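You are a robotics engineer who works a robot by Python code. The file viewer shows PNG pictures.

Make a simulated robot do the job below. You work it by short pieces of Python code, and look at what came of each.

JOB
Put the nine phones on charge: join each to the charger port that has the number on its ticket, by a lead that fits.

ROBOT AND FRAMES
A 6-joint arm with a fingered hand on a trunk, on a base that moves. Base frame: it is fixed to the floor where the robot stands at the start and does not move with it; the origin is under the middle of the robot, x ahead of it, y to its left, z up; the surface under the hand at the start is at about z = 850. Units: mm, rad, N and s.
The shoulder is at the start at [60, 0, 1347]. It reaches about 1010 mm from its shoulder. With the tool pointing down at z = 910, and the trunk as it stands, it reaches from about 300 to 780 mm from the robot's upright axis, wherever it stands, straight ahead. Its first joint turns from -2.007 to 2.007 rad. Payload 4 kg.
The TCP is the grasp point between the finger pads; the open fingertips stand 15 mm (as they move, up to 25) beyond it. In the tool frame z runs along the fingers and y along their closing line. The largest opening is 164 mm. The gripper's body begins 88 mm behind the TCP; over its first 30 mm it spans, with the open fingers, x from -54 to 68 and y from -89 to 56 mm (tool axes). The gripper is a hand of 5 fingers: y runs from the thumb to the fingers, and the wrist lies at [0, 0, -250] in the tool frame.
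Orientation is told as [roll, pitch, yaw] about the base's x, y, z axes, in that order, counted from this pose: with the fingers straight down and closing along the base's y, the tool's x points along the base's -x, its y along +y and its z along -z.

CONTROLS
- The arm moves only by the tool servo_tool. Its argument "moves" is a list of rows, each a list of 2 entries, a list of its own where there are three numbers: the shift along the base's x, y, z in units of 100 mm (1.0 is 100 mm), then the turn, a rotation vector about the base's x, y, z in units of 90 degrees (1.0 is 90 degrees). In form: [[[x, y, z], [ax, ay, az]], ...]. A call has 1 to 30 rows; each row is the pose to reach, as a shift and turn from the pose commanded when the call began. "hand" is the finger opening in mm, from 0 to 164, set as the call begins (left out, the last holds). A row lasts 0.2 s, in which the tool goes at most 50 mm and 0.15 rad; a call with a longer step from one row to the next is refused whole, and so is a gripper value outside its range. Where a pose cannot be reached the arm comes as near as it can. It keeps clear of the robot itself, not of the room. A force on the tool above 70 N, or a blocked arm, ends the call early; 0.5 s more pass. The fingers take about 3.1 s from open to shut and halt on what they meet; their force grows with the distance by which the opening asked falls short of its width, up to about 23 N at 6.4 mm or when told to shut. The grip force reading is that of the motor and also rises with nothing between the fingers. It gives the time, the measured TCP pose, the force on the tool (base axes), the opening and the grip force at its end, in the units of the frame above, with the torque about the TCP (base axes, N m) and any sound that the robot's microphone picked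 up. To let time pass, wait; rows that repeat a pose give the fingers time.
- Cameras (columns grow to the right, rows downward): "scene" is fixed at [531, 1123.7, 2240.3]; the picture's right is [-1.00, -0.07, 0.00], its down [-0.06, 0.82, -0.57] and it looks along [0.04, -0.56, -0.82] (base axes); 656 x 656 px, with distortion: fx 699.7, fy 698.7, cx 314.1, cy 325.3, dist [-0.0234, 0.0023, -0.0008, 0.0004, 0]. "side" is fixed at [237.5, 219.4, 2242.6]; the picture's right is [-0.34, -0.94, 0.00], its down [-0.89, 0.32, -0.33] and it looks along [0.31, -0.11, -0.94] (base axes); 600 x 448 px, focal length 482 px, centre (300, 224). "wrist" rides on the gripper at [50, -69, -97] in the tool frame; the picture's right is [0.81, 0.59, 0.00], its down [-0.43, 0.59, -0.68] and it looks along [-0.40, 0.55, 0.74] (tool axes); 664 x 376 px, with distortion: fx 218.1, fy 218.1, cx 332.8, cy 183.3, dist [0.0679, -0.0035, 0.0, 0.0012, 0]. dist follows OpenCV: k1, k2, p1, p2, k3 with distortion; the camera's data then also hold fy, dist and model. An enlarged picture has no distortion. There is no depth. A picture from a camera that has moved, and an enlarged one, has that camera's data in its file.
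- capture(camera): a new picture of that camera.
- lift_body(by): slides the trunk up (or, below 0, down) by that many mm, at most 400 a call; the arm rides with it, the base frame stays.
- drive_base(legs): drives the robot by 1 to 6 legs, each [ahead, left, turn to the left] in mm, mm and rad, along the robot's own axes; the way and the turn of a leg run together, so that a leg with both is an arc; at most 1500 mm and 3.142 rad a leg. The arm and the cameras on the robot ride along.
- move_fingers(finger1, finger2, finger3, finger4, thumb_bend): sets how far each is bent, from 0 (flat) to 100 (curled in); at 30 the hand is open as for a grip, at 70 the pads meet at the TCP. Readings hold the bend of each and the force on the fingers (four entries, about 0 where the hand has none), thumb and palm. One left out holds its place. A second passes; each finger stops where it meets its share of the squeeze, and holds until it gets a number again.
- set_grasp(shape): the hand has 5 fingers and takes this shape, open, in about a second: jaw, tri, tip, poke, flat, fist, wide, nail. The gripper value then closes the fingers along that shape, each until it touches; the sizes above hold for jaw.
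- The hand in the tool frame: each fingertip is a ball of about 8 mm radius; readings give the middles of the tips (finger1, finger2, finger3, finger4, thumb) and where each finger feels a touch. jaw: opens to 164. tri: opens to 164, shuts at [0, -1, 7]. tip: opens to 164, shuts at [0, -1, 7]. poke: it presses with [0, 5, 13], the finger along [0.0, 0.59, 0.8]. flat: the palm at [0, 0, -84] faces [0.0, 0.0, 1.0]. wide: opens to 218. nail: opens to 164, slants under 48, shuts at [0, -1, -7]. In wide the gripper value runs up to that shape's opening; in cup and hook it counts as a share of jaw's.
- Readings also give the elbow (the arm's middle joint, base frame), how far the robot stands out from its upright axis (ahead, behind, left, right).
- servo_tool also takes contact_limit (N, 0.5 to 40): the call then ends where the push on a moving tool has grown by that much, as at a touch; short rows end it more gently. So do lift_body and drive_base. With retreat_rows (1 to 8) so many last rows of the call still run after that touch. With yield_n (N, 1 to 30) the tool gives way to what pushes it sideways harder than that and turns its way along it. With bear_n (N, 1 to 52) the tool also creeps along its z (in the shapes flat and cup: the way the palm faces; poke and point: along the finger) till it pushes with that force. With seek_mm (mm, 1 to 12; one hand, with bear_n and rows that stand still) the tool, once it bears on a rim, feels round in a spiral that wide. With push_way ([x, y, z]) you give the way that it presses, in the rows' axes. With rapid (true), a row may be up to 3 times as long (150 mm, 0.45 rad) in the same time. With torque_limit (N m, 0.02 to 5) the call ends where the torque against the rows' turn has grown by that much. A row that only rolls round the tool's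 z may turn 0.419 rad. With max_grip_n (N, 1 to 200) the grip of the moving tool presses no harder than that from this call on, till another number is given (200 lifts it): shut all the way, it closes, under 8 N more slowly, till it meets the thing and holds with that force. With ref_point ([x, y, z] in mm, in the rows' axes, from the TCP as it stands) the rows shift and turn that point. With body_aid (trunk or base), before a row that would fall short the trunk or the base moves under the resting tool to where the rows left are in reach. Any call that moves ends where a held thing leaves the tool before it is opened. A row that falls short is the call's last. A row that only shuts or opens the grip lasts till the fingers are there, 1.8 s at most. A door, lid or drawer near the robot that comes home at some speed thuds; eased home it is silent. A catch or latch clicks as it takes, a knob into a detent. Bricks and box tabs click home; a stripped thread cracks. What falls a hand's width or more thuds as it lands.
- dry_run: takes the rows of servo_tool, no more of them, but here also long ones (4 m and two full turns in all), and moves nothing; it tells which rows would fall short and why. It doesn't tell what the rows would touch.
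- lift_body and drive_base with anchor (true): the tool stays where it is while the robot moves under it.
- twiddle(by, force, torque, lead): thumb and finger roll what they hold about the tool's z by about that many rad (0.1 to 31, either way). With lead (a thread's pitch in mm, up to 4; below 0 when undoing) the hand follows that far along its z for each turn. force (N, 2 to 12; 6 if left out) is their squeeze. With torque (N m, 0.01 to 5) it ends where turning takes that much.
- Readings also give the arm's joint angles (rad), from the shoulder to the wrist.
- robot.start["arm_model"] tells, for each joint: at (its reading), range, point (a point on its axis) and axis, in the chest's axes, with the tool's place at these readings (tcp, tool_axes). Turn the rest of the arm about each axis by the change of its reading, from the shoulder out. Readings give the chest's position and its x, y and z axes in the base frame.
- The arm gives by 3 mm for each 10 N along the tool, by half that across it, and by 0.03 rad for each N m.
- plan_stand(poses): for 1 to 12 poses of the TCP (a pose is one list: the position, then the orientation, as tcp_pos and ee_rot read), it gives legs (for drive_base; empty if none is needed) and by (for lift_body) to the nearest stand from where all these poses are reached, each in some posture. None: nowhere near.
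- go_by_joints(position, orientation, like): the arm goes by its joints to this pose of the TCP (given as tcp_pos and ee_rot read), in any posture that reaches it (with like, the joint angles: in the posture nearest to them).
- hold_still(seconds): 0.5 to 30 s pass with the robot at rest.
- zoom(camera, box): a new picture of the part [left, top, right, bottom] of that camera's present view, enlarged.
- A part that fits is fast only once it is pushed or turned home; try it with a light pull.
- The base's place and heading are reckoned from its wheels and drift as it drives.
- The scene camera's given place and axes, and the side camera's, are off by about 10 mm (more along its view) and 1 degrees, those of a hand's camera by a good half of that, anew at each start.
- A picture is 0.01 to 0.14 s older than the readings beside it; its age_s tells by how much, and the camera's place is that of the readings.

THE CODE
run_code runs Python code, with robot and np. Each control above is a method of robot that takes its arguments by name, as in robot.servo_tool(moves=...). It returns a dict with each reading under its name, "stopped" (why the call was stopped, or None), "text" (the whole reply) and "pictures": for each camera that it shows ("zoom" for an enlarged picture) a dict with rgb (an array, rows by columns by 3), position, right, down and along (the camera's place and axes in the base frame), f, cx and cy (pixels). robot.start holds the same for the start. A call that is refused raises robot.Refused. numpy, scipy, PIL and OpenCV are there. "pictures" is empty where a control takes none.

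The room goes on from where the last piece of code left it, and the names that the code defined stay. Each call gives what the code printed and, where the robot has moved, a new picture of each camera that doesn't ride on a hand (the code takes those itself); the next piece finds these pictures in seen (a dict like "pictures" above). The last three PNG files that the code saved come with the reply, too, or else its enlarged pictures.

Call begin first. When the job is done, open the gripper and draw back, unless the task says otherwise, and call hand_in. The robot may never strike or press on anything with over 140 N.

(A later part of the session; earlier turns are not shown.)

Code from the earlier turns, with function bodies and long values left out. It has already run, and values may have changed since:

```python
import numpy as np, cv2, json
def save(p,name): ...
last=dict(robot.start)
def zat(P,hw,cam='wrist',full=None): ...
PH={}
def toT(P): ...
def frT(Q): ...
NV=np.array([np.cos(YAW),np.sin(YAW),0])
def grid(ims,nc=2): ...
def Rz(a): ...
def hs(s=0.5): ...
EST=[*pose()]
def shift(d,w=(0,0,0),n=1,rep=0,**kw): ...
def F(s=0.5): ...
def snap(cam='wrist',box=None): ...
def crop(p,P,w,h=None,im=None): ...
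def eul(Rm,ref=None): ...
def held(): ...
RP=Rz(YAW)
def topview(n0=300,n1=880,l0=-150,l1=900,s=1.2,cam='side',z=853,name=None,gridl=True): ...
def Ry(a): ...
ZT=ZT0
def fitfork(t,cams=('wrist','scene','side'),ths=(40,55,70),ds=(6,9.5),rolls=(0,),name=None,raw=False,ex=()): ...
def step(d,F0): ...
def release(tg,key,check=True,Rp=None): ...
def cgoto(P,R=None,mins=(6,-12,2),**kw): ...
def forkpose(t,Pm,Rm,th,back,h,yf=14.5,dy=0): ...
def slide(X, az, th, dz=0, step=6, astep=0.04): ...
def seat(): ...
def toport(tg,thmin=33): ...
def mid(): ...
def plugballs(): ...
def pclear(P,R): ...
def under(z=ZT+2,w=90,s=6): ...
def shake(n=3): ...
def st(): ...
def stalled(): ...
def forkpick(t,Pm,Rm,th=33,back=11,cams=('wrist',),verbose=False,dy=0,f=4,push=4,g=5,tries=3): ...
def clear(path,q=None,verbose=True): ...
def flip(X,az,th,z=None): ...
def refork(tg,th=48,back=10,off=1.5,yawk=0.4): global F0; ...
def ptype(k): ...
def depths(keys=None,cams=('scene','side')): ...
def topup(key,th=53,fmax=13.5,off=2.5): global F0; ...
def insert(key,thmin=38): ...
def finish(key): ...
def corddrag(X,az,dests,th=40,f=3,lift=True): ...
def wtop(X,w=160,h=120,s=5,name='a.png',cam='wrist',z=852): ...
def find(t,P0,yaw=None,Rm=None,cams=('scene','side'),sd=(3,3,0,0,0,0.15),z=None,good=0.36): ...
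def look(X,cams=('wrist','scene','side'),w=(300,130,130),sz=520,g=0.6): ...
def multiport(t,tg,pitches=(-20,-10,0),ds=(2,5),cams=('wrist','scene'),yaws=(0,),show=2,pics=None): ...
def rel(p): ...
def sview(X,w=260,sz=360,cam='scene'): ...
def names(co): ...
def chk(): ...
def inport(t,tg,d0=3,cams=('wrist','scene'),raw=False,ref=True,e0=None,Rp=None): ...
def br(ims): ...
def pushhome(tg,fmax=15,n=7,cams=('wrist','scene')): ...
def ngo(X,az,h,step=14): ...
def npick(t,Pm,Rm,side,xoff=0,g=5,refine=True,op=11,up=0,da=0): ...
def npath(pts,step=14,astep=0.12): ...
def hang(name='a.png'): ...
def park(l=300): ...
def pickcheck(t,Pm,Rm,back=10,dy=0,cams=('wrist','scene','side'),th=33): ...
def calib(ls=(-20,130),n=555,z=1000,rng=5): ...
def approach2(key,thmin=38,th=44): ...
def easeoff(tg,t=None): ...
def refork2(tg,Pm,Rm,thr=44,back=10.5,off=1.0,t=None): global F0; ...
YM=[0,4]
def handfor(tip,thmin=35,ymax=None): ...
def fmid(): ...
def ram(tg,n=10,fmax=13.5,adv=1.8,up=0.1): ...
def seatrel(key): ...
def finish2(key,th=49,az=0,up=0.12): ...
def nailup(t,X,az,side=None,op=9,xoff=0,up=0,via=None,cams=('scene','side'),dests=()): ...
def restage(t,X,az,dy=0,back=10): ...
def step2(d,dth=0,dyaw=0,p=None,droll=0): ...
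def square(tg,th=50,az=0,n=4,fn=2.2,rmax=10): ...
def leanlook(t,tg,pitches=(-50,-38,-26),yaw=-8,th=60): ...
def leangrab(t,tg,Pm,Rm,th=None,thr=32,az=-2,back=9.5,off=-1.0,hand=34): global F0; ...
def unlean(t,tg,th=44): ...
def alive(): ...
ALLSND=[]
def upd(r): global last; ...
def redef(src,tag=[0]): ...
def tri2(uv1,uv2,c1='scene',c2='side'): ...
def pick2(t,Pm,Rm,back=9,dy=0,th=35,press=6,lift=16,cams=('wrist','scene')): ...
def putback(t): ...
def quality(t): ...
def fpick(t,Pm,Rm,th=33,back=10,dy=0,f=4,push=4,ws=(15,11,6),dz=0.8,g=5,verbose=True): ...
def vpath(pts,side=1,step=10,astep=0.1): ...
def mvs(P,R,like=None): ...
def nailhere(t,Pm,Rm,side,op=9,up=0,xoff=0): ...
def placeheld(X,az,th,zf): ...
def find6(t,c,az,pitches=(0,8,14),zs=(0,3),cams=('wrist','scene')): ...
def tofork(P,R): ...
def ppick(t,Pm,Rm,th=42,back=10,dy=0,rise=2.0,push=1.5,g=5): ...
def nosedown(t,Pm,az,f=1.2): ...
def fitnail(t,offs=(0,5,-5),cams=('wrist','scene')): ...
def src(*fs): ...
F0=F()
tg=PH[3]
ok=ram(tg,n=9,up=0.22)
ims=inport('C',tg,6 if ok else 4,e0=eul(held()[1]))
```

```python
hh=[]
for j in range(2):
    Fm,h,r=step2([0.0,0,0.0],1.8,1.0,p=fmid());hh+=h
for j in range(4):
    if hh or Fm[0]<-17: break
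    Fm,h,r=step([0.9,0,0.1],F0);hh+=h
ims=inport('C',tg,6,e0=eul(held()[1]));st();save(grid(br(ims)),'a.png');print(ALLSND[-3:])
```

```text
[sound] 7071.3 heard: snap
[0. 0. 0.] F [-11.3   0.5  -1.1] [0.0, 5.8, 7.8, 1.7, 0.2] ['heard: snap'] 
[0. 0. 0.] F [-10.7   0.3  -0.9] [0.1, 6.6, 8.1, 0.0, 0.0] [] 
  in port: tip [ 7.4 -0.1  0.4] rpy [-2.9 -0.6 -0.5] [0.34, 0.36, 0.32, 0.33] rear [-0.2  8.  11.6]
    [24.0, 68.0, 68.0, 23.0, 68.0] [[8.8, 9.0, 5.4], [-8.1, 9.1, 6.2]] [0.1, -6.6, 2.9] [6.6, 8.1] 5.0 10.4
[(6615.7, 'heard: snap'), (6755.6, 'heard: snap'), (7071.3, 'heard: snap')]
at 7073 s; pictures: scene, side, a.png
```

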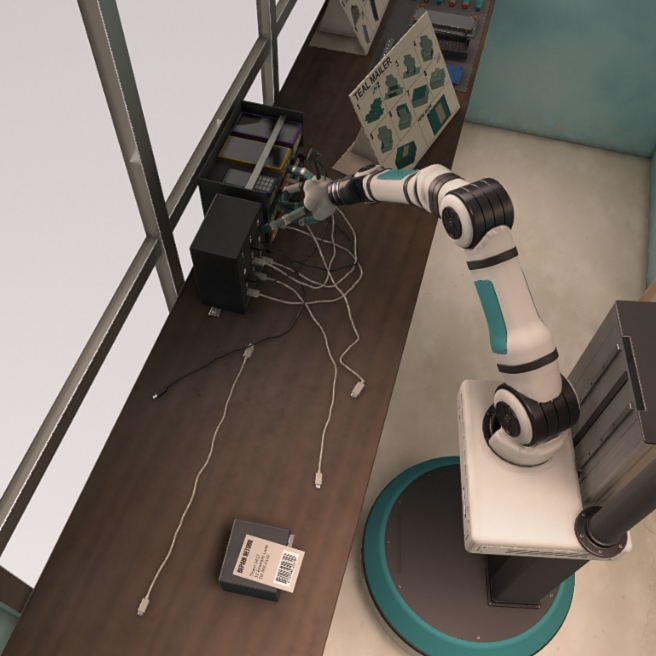

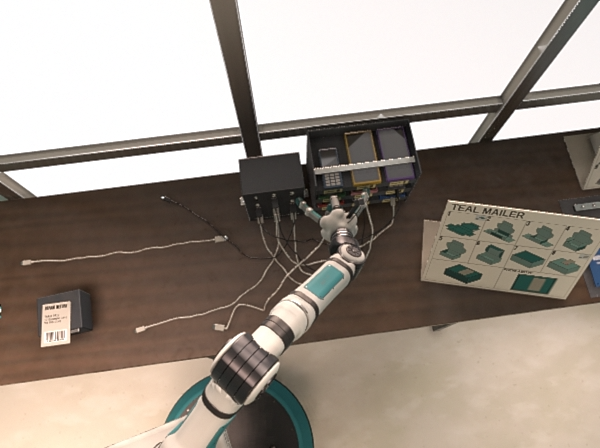

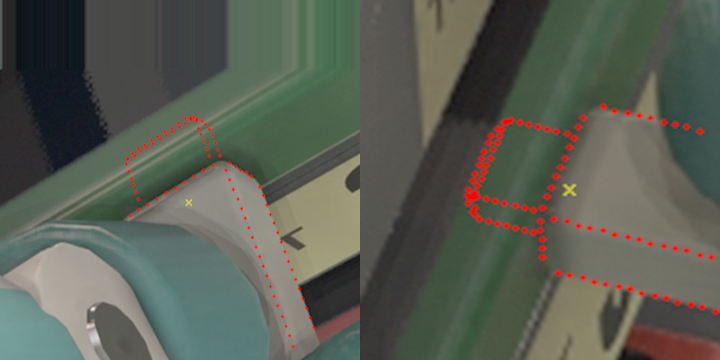

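```python
shift(-NV*1.0,rep=0,g=0);ims=release(tg,('p',3));cgoto(EST[0]+frT([-50,0,45]),step=20,mins=(6,-12,-3));cgoto(frT([540,60,1110]),step=20);hs()
save(grid(br(ims)),'a.png');topview(300,720,0,620,s=1.6,cam='scene',name='b.png')
```

```text
in port: tip [ 7.2 -0.1  0.4] rpy [-0.8 -4.  -0.3] [0.45, 0.45] rear [ 0.2 15.9 38. ]
[]
at 7083 s; pictures: scene, side, a.png, b.png
```

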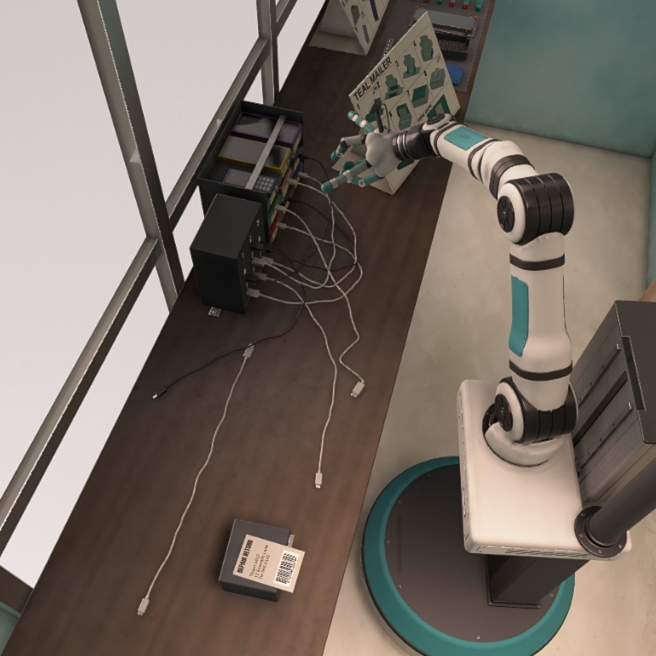

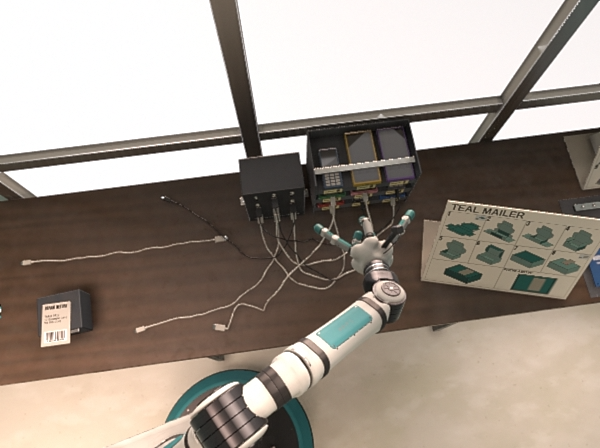

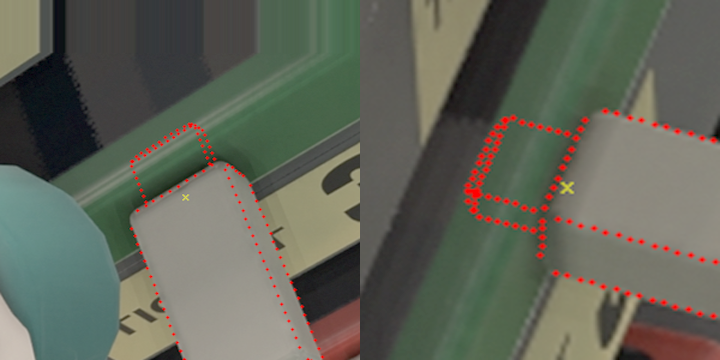

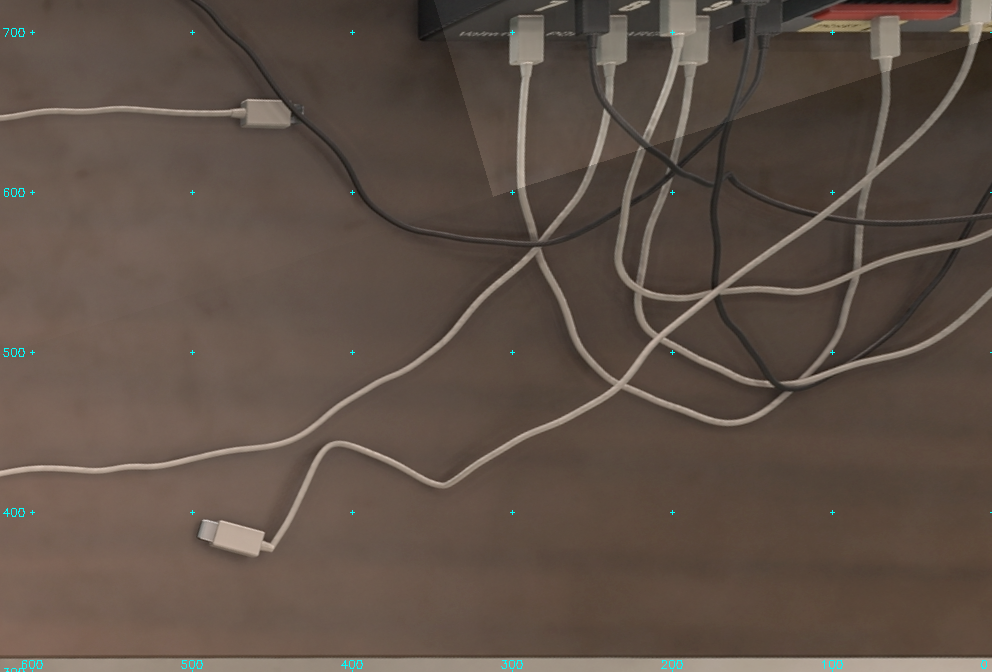

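```python
cgoto(frT([480,280,1110]),step=22)
ok=nailup('A',(384,472),80,side=1,via=(430,430,1030));print(ok)
if ok:
    npath([((400,455),70,55),((420,400),45,70),((450,375),30,45),((475,368),28,26)],step=9)
    topview(300,620,120,520,s=2.0,cam='scene',name='b.png');wtop((460,360),w=200,h=150,s=4,name='c.png')
```

```text
find A [383.04 473.11 854.  ] [ 0.   0.  74.2] 0.47 2
find A [383.29 471.14 854.  ] [ 0.   0.  77.6] 0.49 2
down [385.  470.5 848.7] [0.0, 1.8, 2.2, 0.0, 3.0, 0.0]
held 18.1 [0.1, 1.5, 1.9, 0.0, 3.5, 0.1] None
[ 0.5   0.24  0.    2.41 -0.    0.48 -0.05]
True
npath [475. 368. 875.] [0.66 0.46 0.   2.04 0.01 0.63 0.63] 18.0 [0.0, 1.6, 2.0, 0.1, 3.6] None
at 7118 s; pictures: scene, side, a.png, b.png, c.png
```

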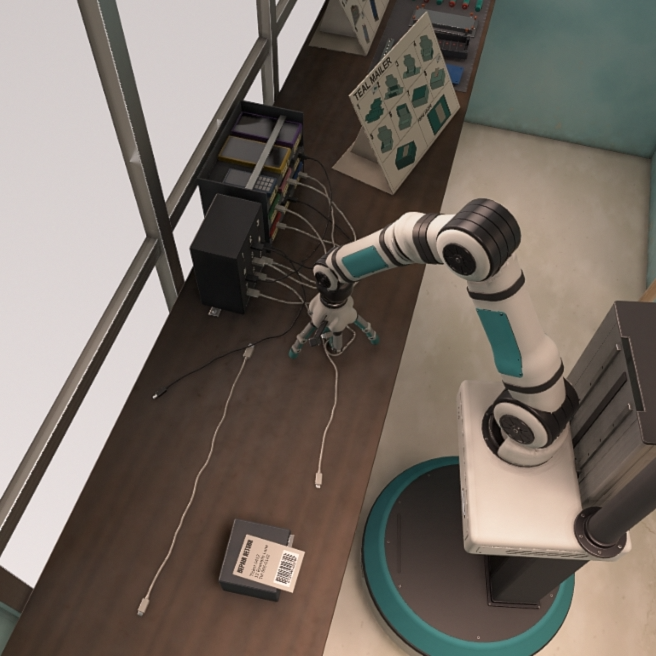

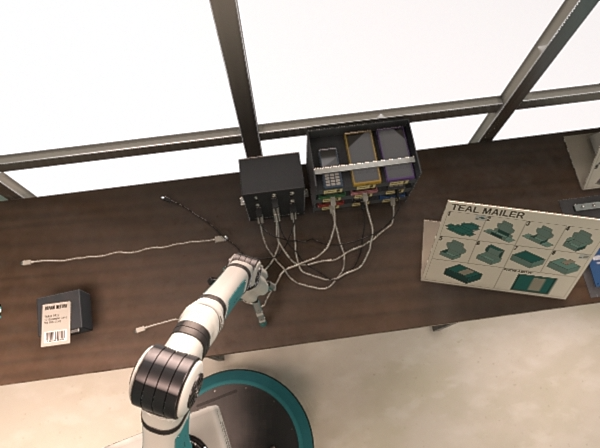

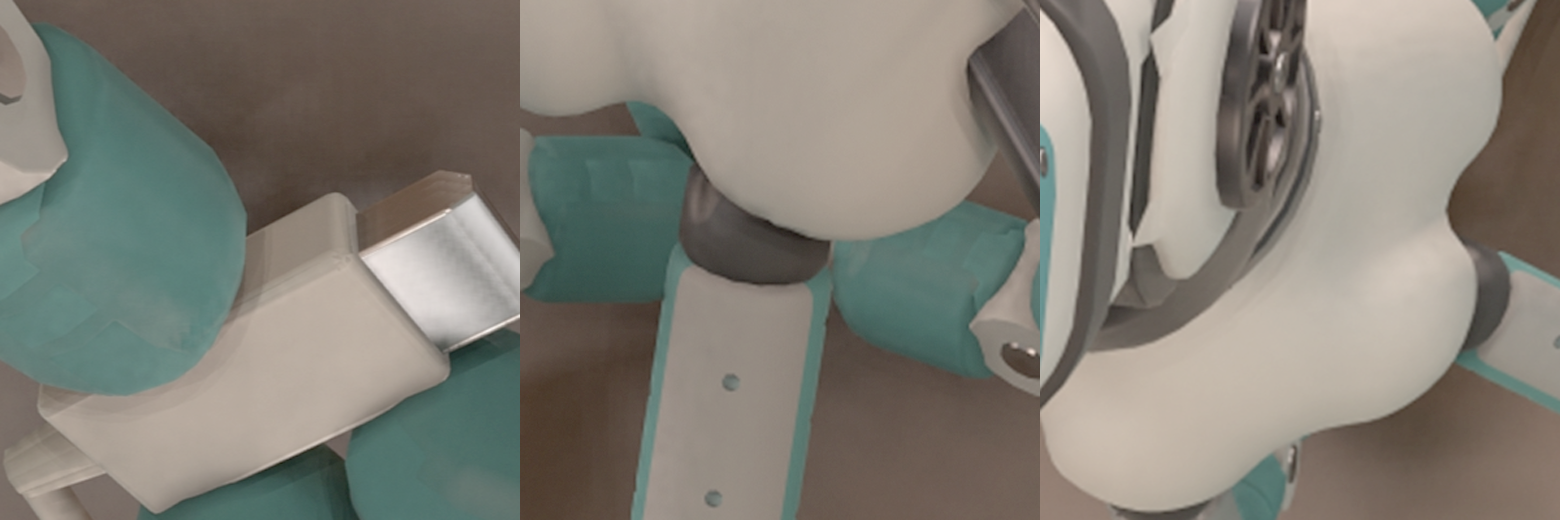

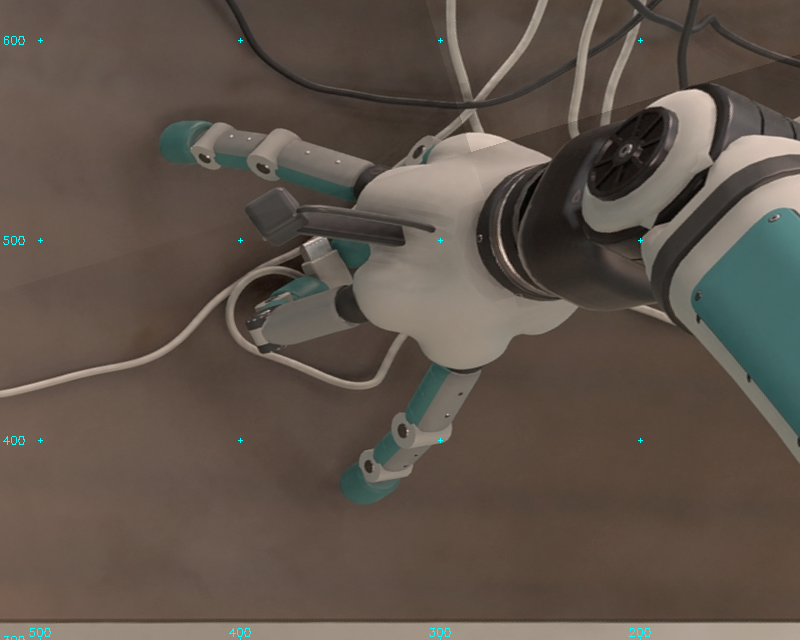

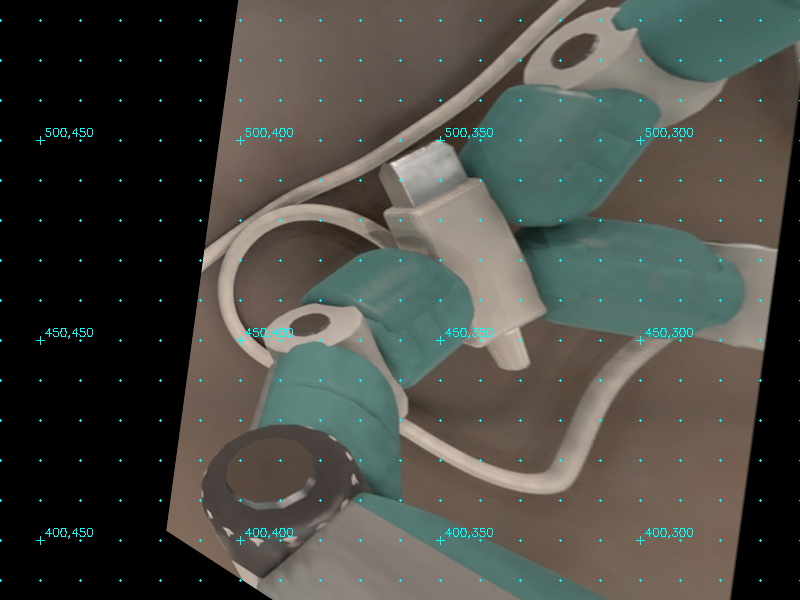

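```python
npath([((440,340),30,110),((365,270),35,185)],step=10);hs(1.0)
c=frT([400,280,920]);ims=[cv2.resize(crop(zat(c,90,k),c,440),(500,500)) for k in('scene','side')];save(grid(br(ims),2),'a.png')
npath([((375,280),35,140),((420,315),35,75),((460,347),32,35),((480,362),30,22)],step=8)
topview(300,620,120,520,s=2.0,cam='scene',name='b.png');wtop((450,340),w=200,h=150,s=4,name='c.png')
```

```text
npath [ 365.  270. 1035.] [0.98 0.09 0.   2.07 0.   0.99 0.21] 17.9 [0.0, 1.9, 1.9, 0.0, 3.9] None
npath [480. 362. 872.] [ 0.67  0.48  0.    2.02 -0.01  0.64  0.61] 16.9 [0.0, 2.4, 2.0, 0.0, 4.4] None
at 7134 s; pictures: scene, side, a.png, b.png, c.png
```

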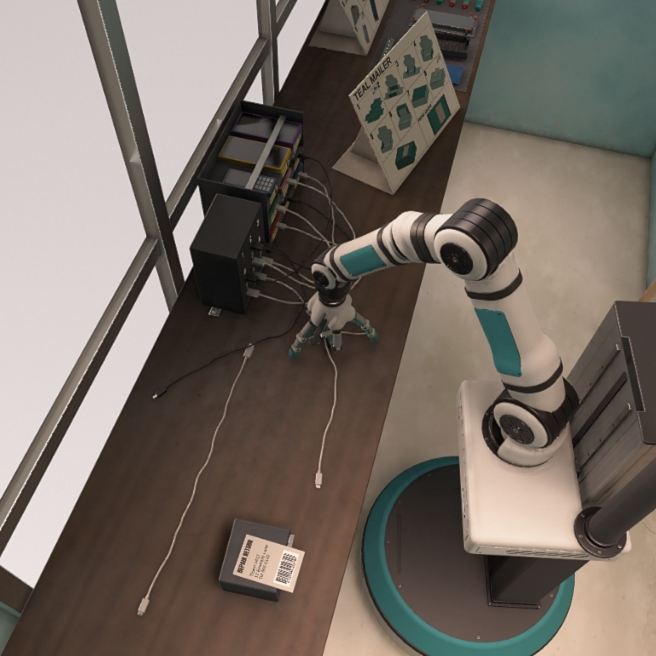

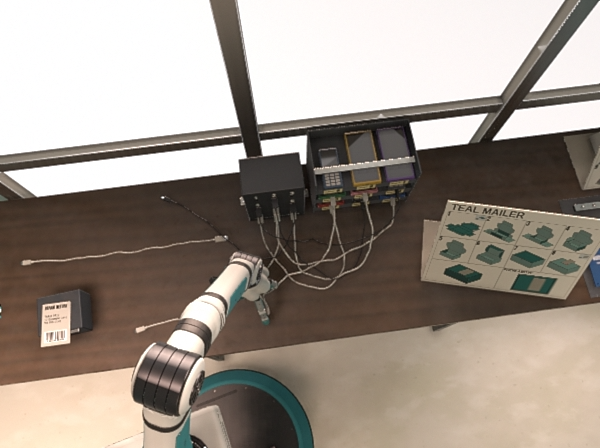

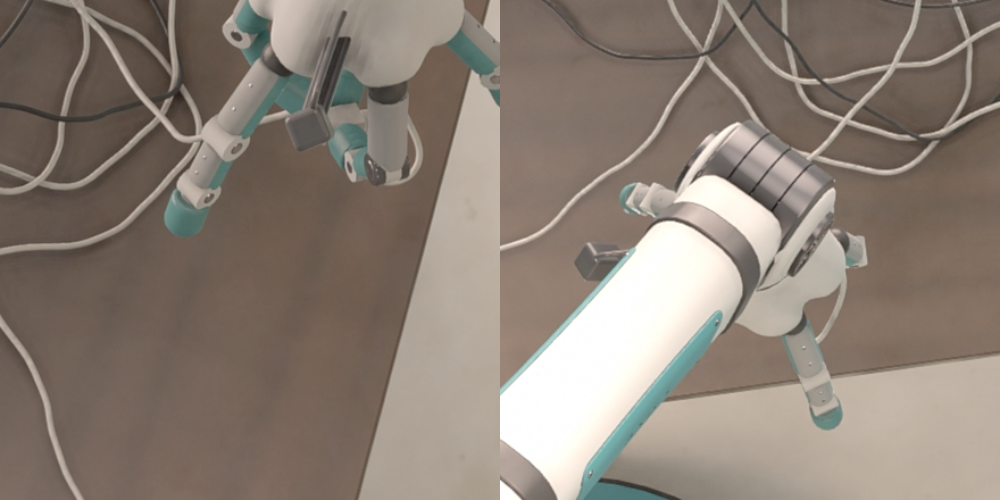

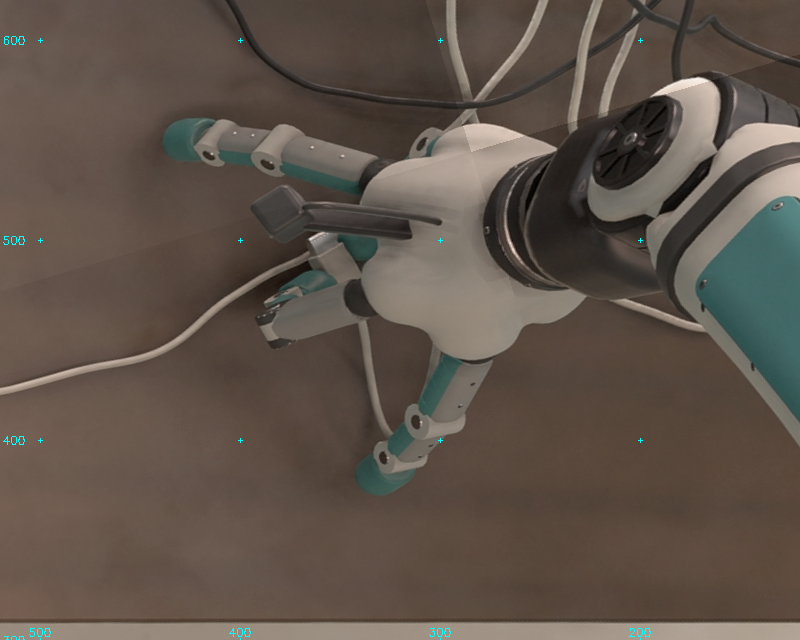

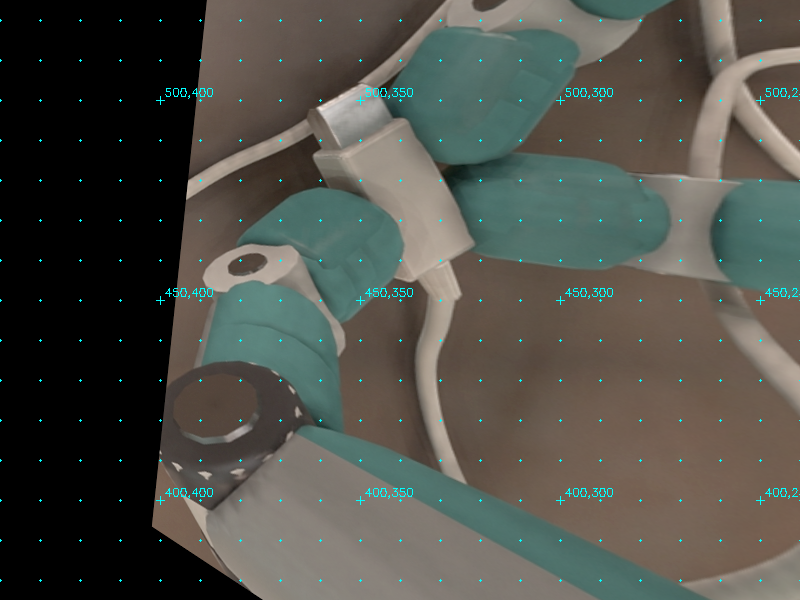

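```python
wtop((490,368),w=100,h=80,s=6,name='c.png')
Pm,Rm=restage('A',(494.5,368),20)
P6,R6,ims=find6('A',Pm+[0,0,2],eul(Rm)[2]);save(grid(br(ims)),'a.png')
```

```text
[ 0.91  0.23  0.    2.28 -2.08 -0.57 -1.94]
find A [491.13 371.59 854.  ] [0.  0.  8.7] 0.43 2
find6 [491.3 370.5 857.4] [-2.3 12.8 12.7] 0.49 [0.5, 0.5, 0.5, 0.5, 0.49, 0.49] neck end z 12.3
at 7157 s; pictures: scene, side, c.png, b.png, a.png
```

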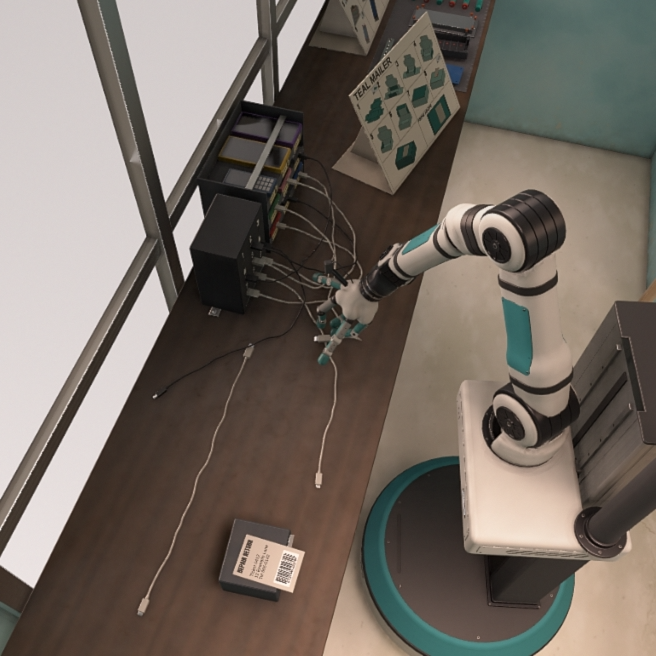

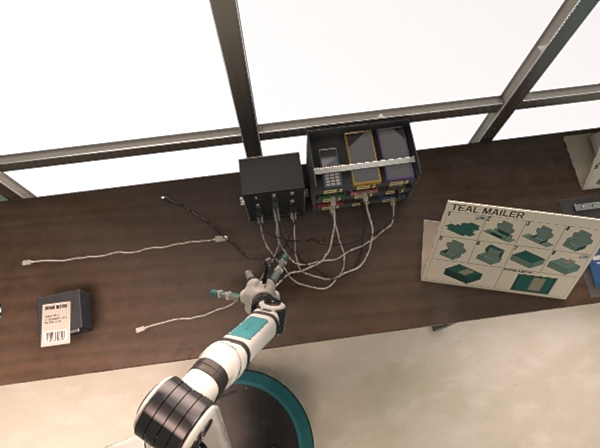

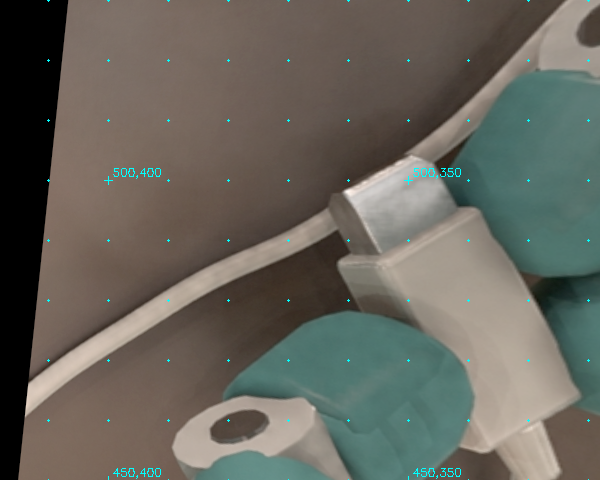

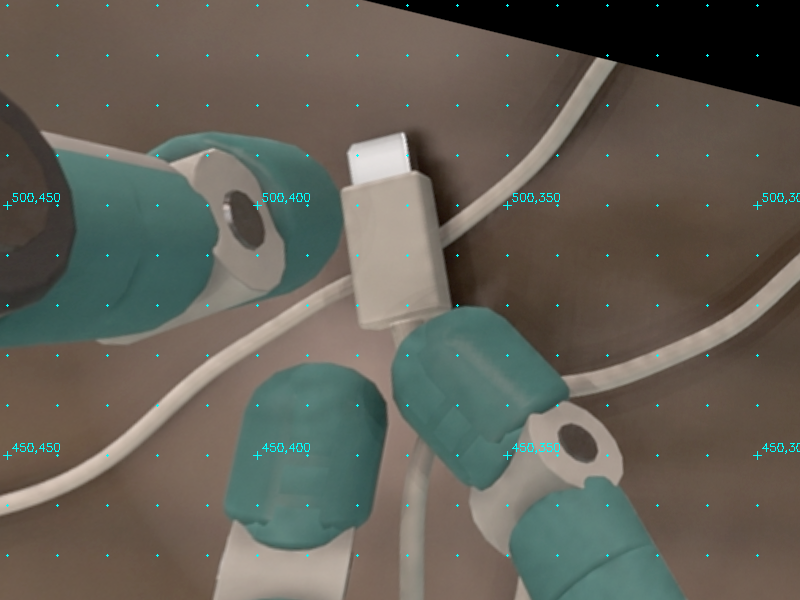

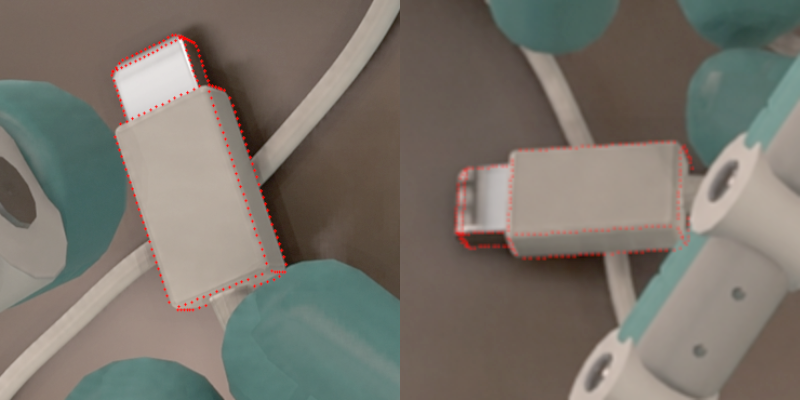

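```python
cgoto(EST[0]+frT([35,-20,60]),step=15);hs()
a=wtop((455,355),w=120,h=120,name=None);b=wtop((455,355),w=120,h=120,name=None,cam='scene');save(np.hstack([a,b]),'a.png')
```

```text
at 7159 s; pictures: scene, side, a.png
```

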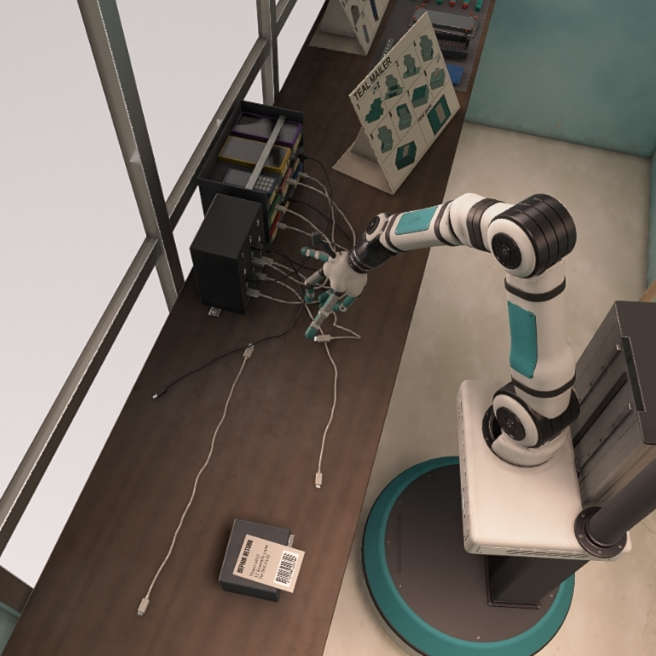

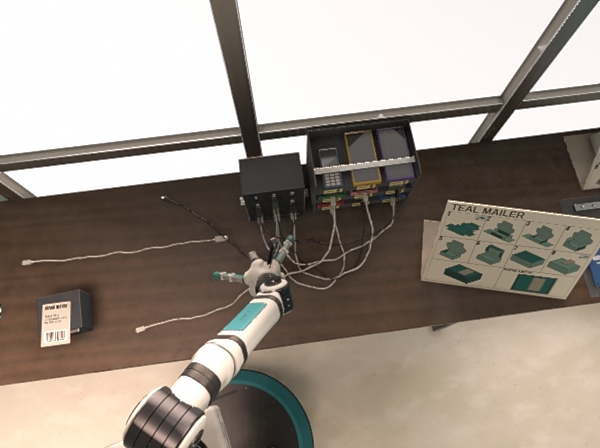

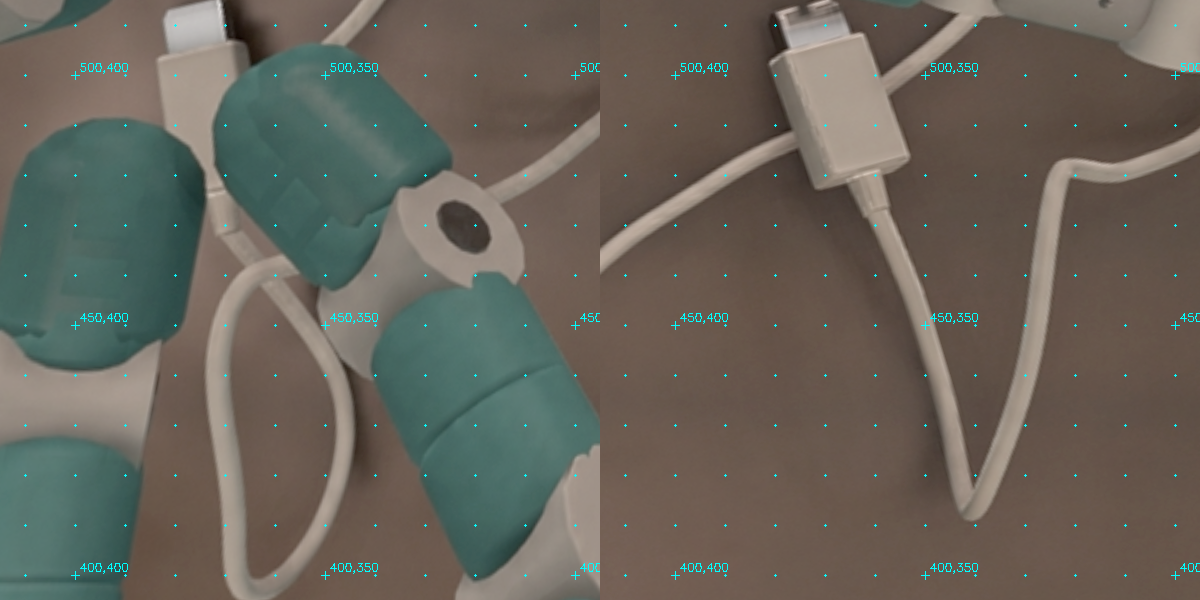

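```python
Rq=RP@Rz(np.radians(12.7));Rpp=Rq@Ry(np.radians(12.8))
P,R=forkpose('A',P6,Rq,34,10,27);Lq=Rq[:,1]
cgoto(P+Lq*35+[0,0,70],R,step=15,astep=0.06);cgoto(P+Lq*35,R,step=10);cgoto(P,R,step=4);hs()
P7,R7,ims=find6('A',P6,12.7,pitches=(5,13),zs=(0,));save(grid(br(ims)),'a.png');print(eul(Rpp))
a=wtop((465,360),w=120,h=120,name=None);b=wtop((465,360),w=120,h=120,name=None,cam='scene');save(np.hstack([a,b]),'b.png')
```

```text
find6 [492.5 370.1 856.6] [-3.5 12.6 12.8] 0.5 [0.52, 0.51] neck end z 11.4
[ 0.  12.8 12.7]
at 7166 s; pictures: scene, side, a.png, b.png
```

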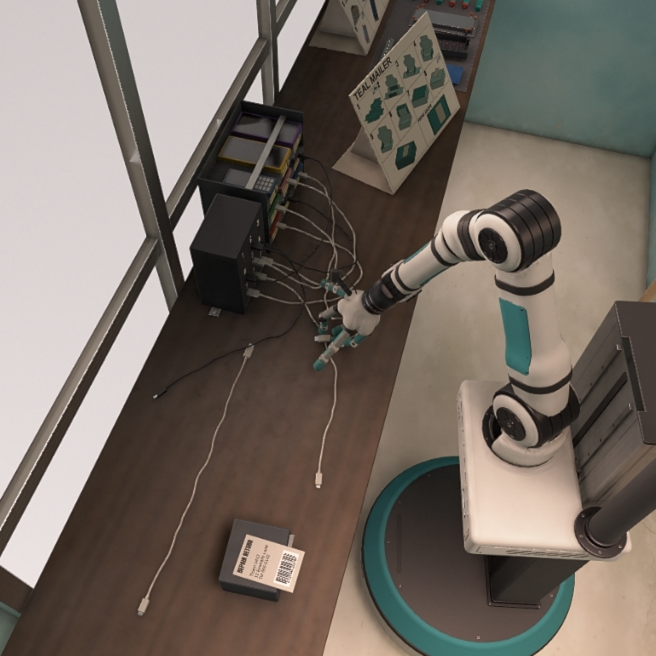

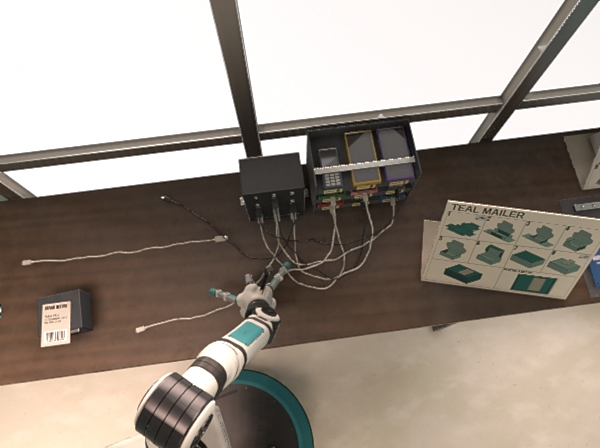

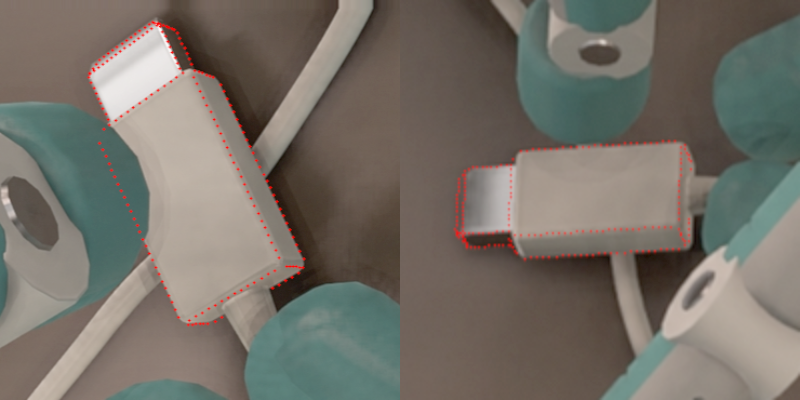

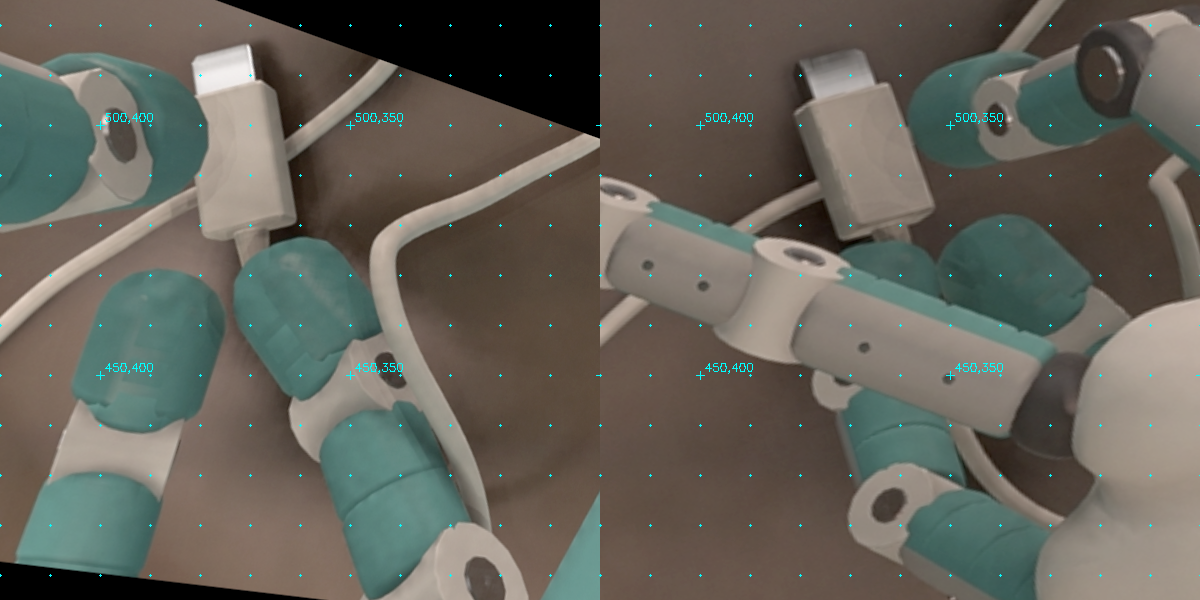

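```python
ok,ims=fpickz('A',P7,Rpp,ZT+7.0,th=46.5,back=8.5,f=3,push=2);print(ok,np.round(last['joint angles'],2))
save(grid(br(ims)),'a.png')
```

```text
find A [491.62 370.53 857.18] [ 0.1 12.8 13.3] 0.54 2
b [66.0, 66.0, 67.0] f [1.4, 2.8, 0.0] tips [[-18.2, -10.9, -3.2], [-17.5, 8.4, -3.1], [1.1, -0.4, 16.4]] touch [[-17.8, -5.7, -7.4], [-14.0, 4.7, -8.6], None] F [-0.7  0.6  2.7]
      w 14.6 0.1
b [68.0, 68.0, 67.0] f [1.4, 1.5, 0.1] tips [[-16.3, -10.1, -1.3], [-16.6, 8.1, 0.2], [-5.2, 0.3, 13.2]] touch [[-15.7, -2.1, -1.7], [-15.2, 2.6, -1.6], None] F [-0.1 -0.  -0. ]
      w 13.6 4.6
b [68.0, 68.0, 67.0] f [1.4, 1.6, 0.0] tips [[-16.1, -10.2, -1.5], [-16.4, 8.0, 0.1], [-5.0, 0.2, 13.1]] touch [[-16.0, -2.5, -1.7], [-14.6, 2.3, -0.2], None] F [-0.2 -0.2  0.1]
      w 13.6 5.0
    [24.0, 68.0, 68.0, 15.0, 67.0] [[9.6, 9.3, 5.9], [-8.6, 8.4, 4.6]] [-0.8, -8.9, 3.9] [1.4, 1.5] 5.1 13.6
[0.47, 0.45]
held [-1.  -8.6 18.5] rear [-0.8  3.  10.6] theta 34.3 rel rpy [-0.2  0.   0.8] world [-0.2  0.6 14.1] 0.46
   fingers behind face 7.9, above axis 1.1, side 1.2 [1.4, 1.5]
True [ 0.89  0.38  0.    2.33 -1.64 -0.45 -2.3 ]
at 7183 s; pictures: scene, side, a.png
```

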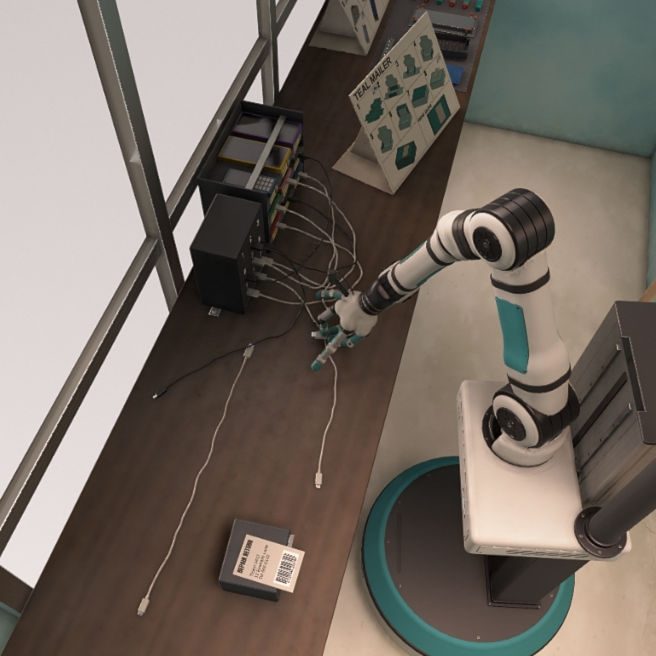

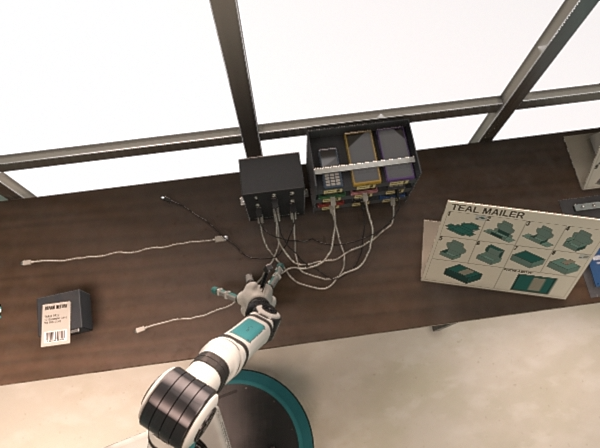

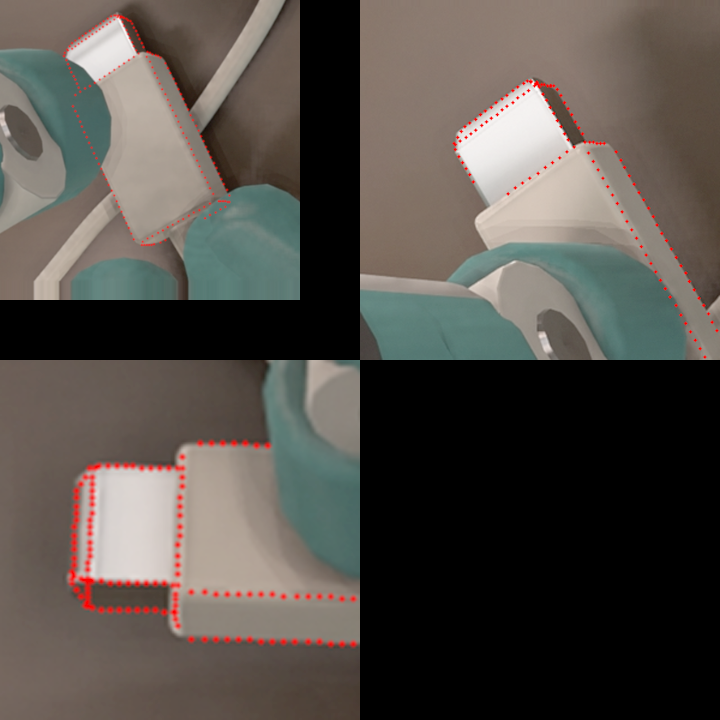

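```python
Fa=F()
slide((485,345),12,42,dz=70,step=7);st()
slide((500,270),4,44,dz=100,step=8);st();print(toT(F()-Fa))
ims=fitfork('A',cams=('wrist','scene'),ths=(36,46),ds=(8,));seat()
c=EST[0]-[0,0,50];ims2=[cv2.resize(crop(zat(c,90,k),c,440),(500,500)) for k in('scene','side')]
save(np.hstack(br(ims2)),'a.png');save(br([snap()['rgb']])[0],'b.png')
```

```text
STOP stopped in row 9: the held thing left the tool; the commanded pose is now the measured one
slide [484.  354.3 917.3] [0.1, 1.5, 1.6, 0.0, 0.0]
    [24.0, 68.0, 68.0, 15.0, 67.0] [[9.6, 9.3, 5.9], [-8.6, 8.4, 4.6]] [-0.8, -8.9, 3.9] [1.5, 1.6] 4.7 13.1
STOP stopped in row 4: the held thing left the tool; the commanded pose is now the measured one
slide [483.  344.5 928.6] [0.0, 1.9, 1.9, 0.0, 0.1]
    [24.0, 68.0, 69.0, 15.0, 68.0] [[9.8, 8.5, 6.1], [-7.5, 8.0, 6.2]] [0.4, -6.9, 4.2] [1.9, 1.9] 5.5 10.4
[ 0.23 -0.03 -0.2 ]
[0.48, 0.47]
held [ 0.3 -8.6 19.7] rear [ 0.1  2.3 10.9] theta 38.7 rel rpy [-2.  0. -1.] world [-1.7 -1.1 10.6] 0.46
   fingers behind face 7.6, above axis 0.3, side 0.9 [2.0, 2.1]
at 7188 s; pictures: scene, side, a.png, b.png
```

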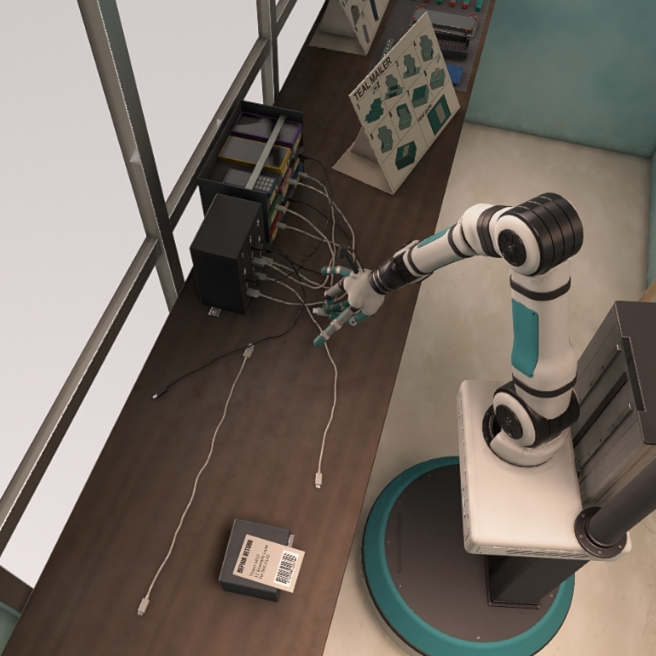

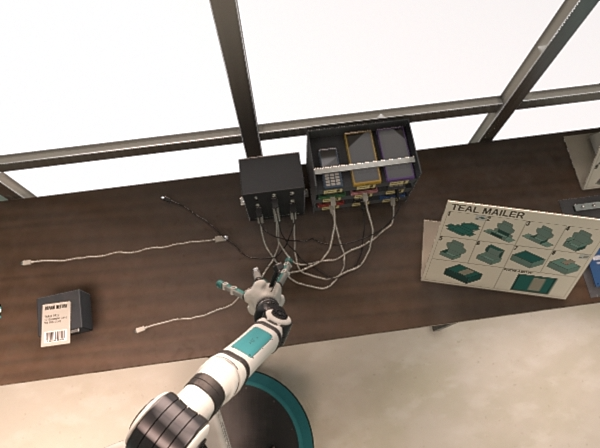

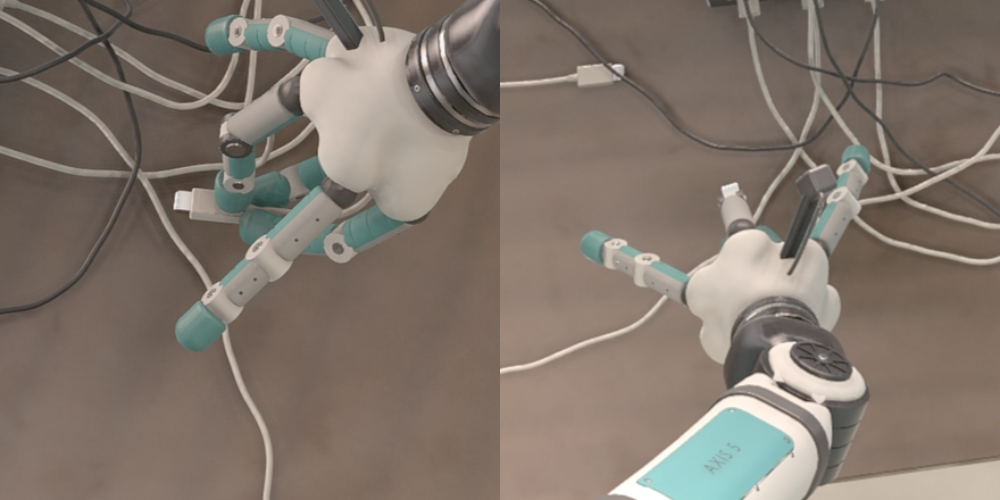

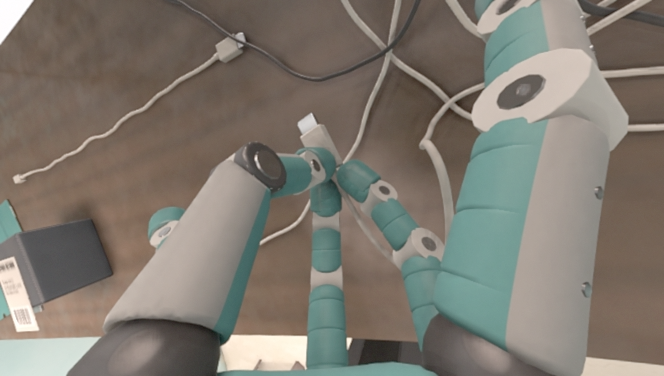

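```python
redef('''
def slidez(X,az,th,z,step=8):
    for k in range(6):
        r=slide(X,az,th,dz=z-(EST[0]+EST[1]@PIN)[2],step=step)
        if min(last['finger forces'][1:3])<0.4: st();raise RuntimeError('hold lost')
        if not r['stopped']: break
        if 'left the tool' not in r['stopped']: raise RuntimeError(r['stopped'])
    return r
''')
slidez((480,320),8,44,1000);slidez((500,240),2,44,1045);st();print(toT(F()-Fa))
ims=fitfork('A',cams=('wrist','scene'),ths=(36,46),ds=(8,));seat()
c=EST[0]-[0,0,50];ims2=[cv2.resize(crop(zat(c,90,k),c,440),(500,500)) for k in('scene','side')]
save(np.hstack(br(ims2)),'a.png');save(br([snap()['rgb']])[0],'b.png')
```

```text
slide [ 479.9  319.9 1000.1] [0.0, 2.2, 2.1, 0.0, 0.2]
slide [ 499.9  240.  1045.2] [0.0, 2.1, 2.1, 0.1, 0.2]
    [24.0, 69.0, 69.0, 15.0, 68.0] [[8.6, 8.5, 4.8], [-7.5, 8.0, 6.2]] [-0.1, -6.7, 3.9] [2.1, 2.1] 4.8 9.7
[-0.11  0.03  0.02]
[0.52, 0.5]
held [ 0.4 -8.7 20.1] rear [ 0.1  2.  11. ] theta 40.1 rel rpy [-3.1 -0.  -1.1] world [-3.  -3.8  0.9] 0.51
   fingers behind face 8.3, above axis 0.2, side 0.6 [2.2, 2.1]
at 7195 s; pictures: scene, side, a.png, b.png
```

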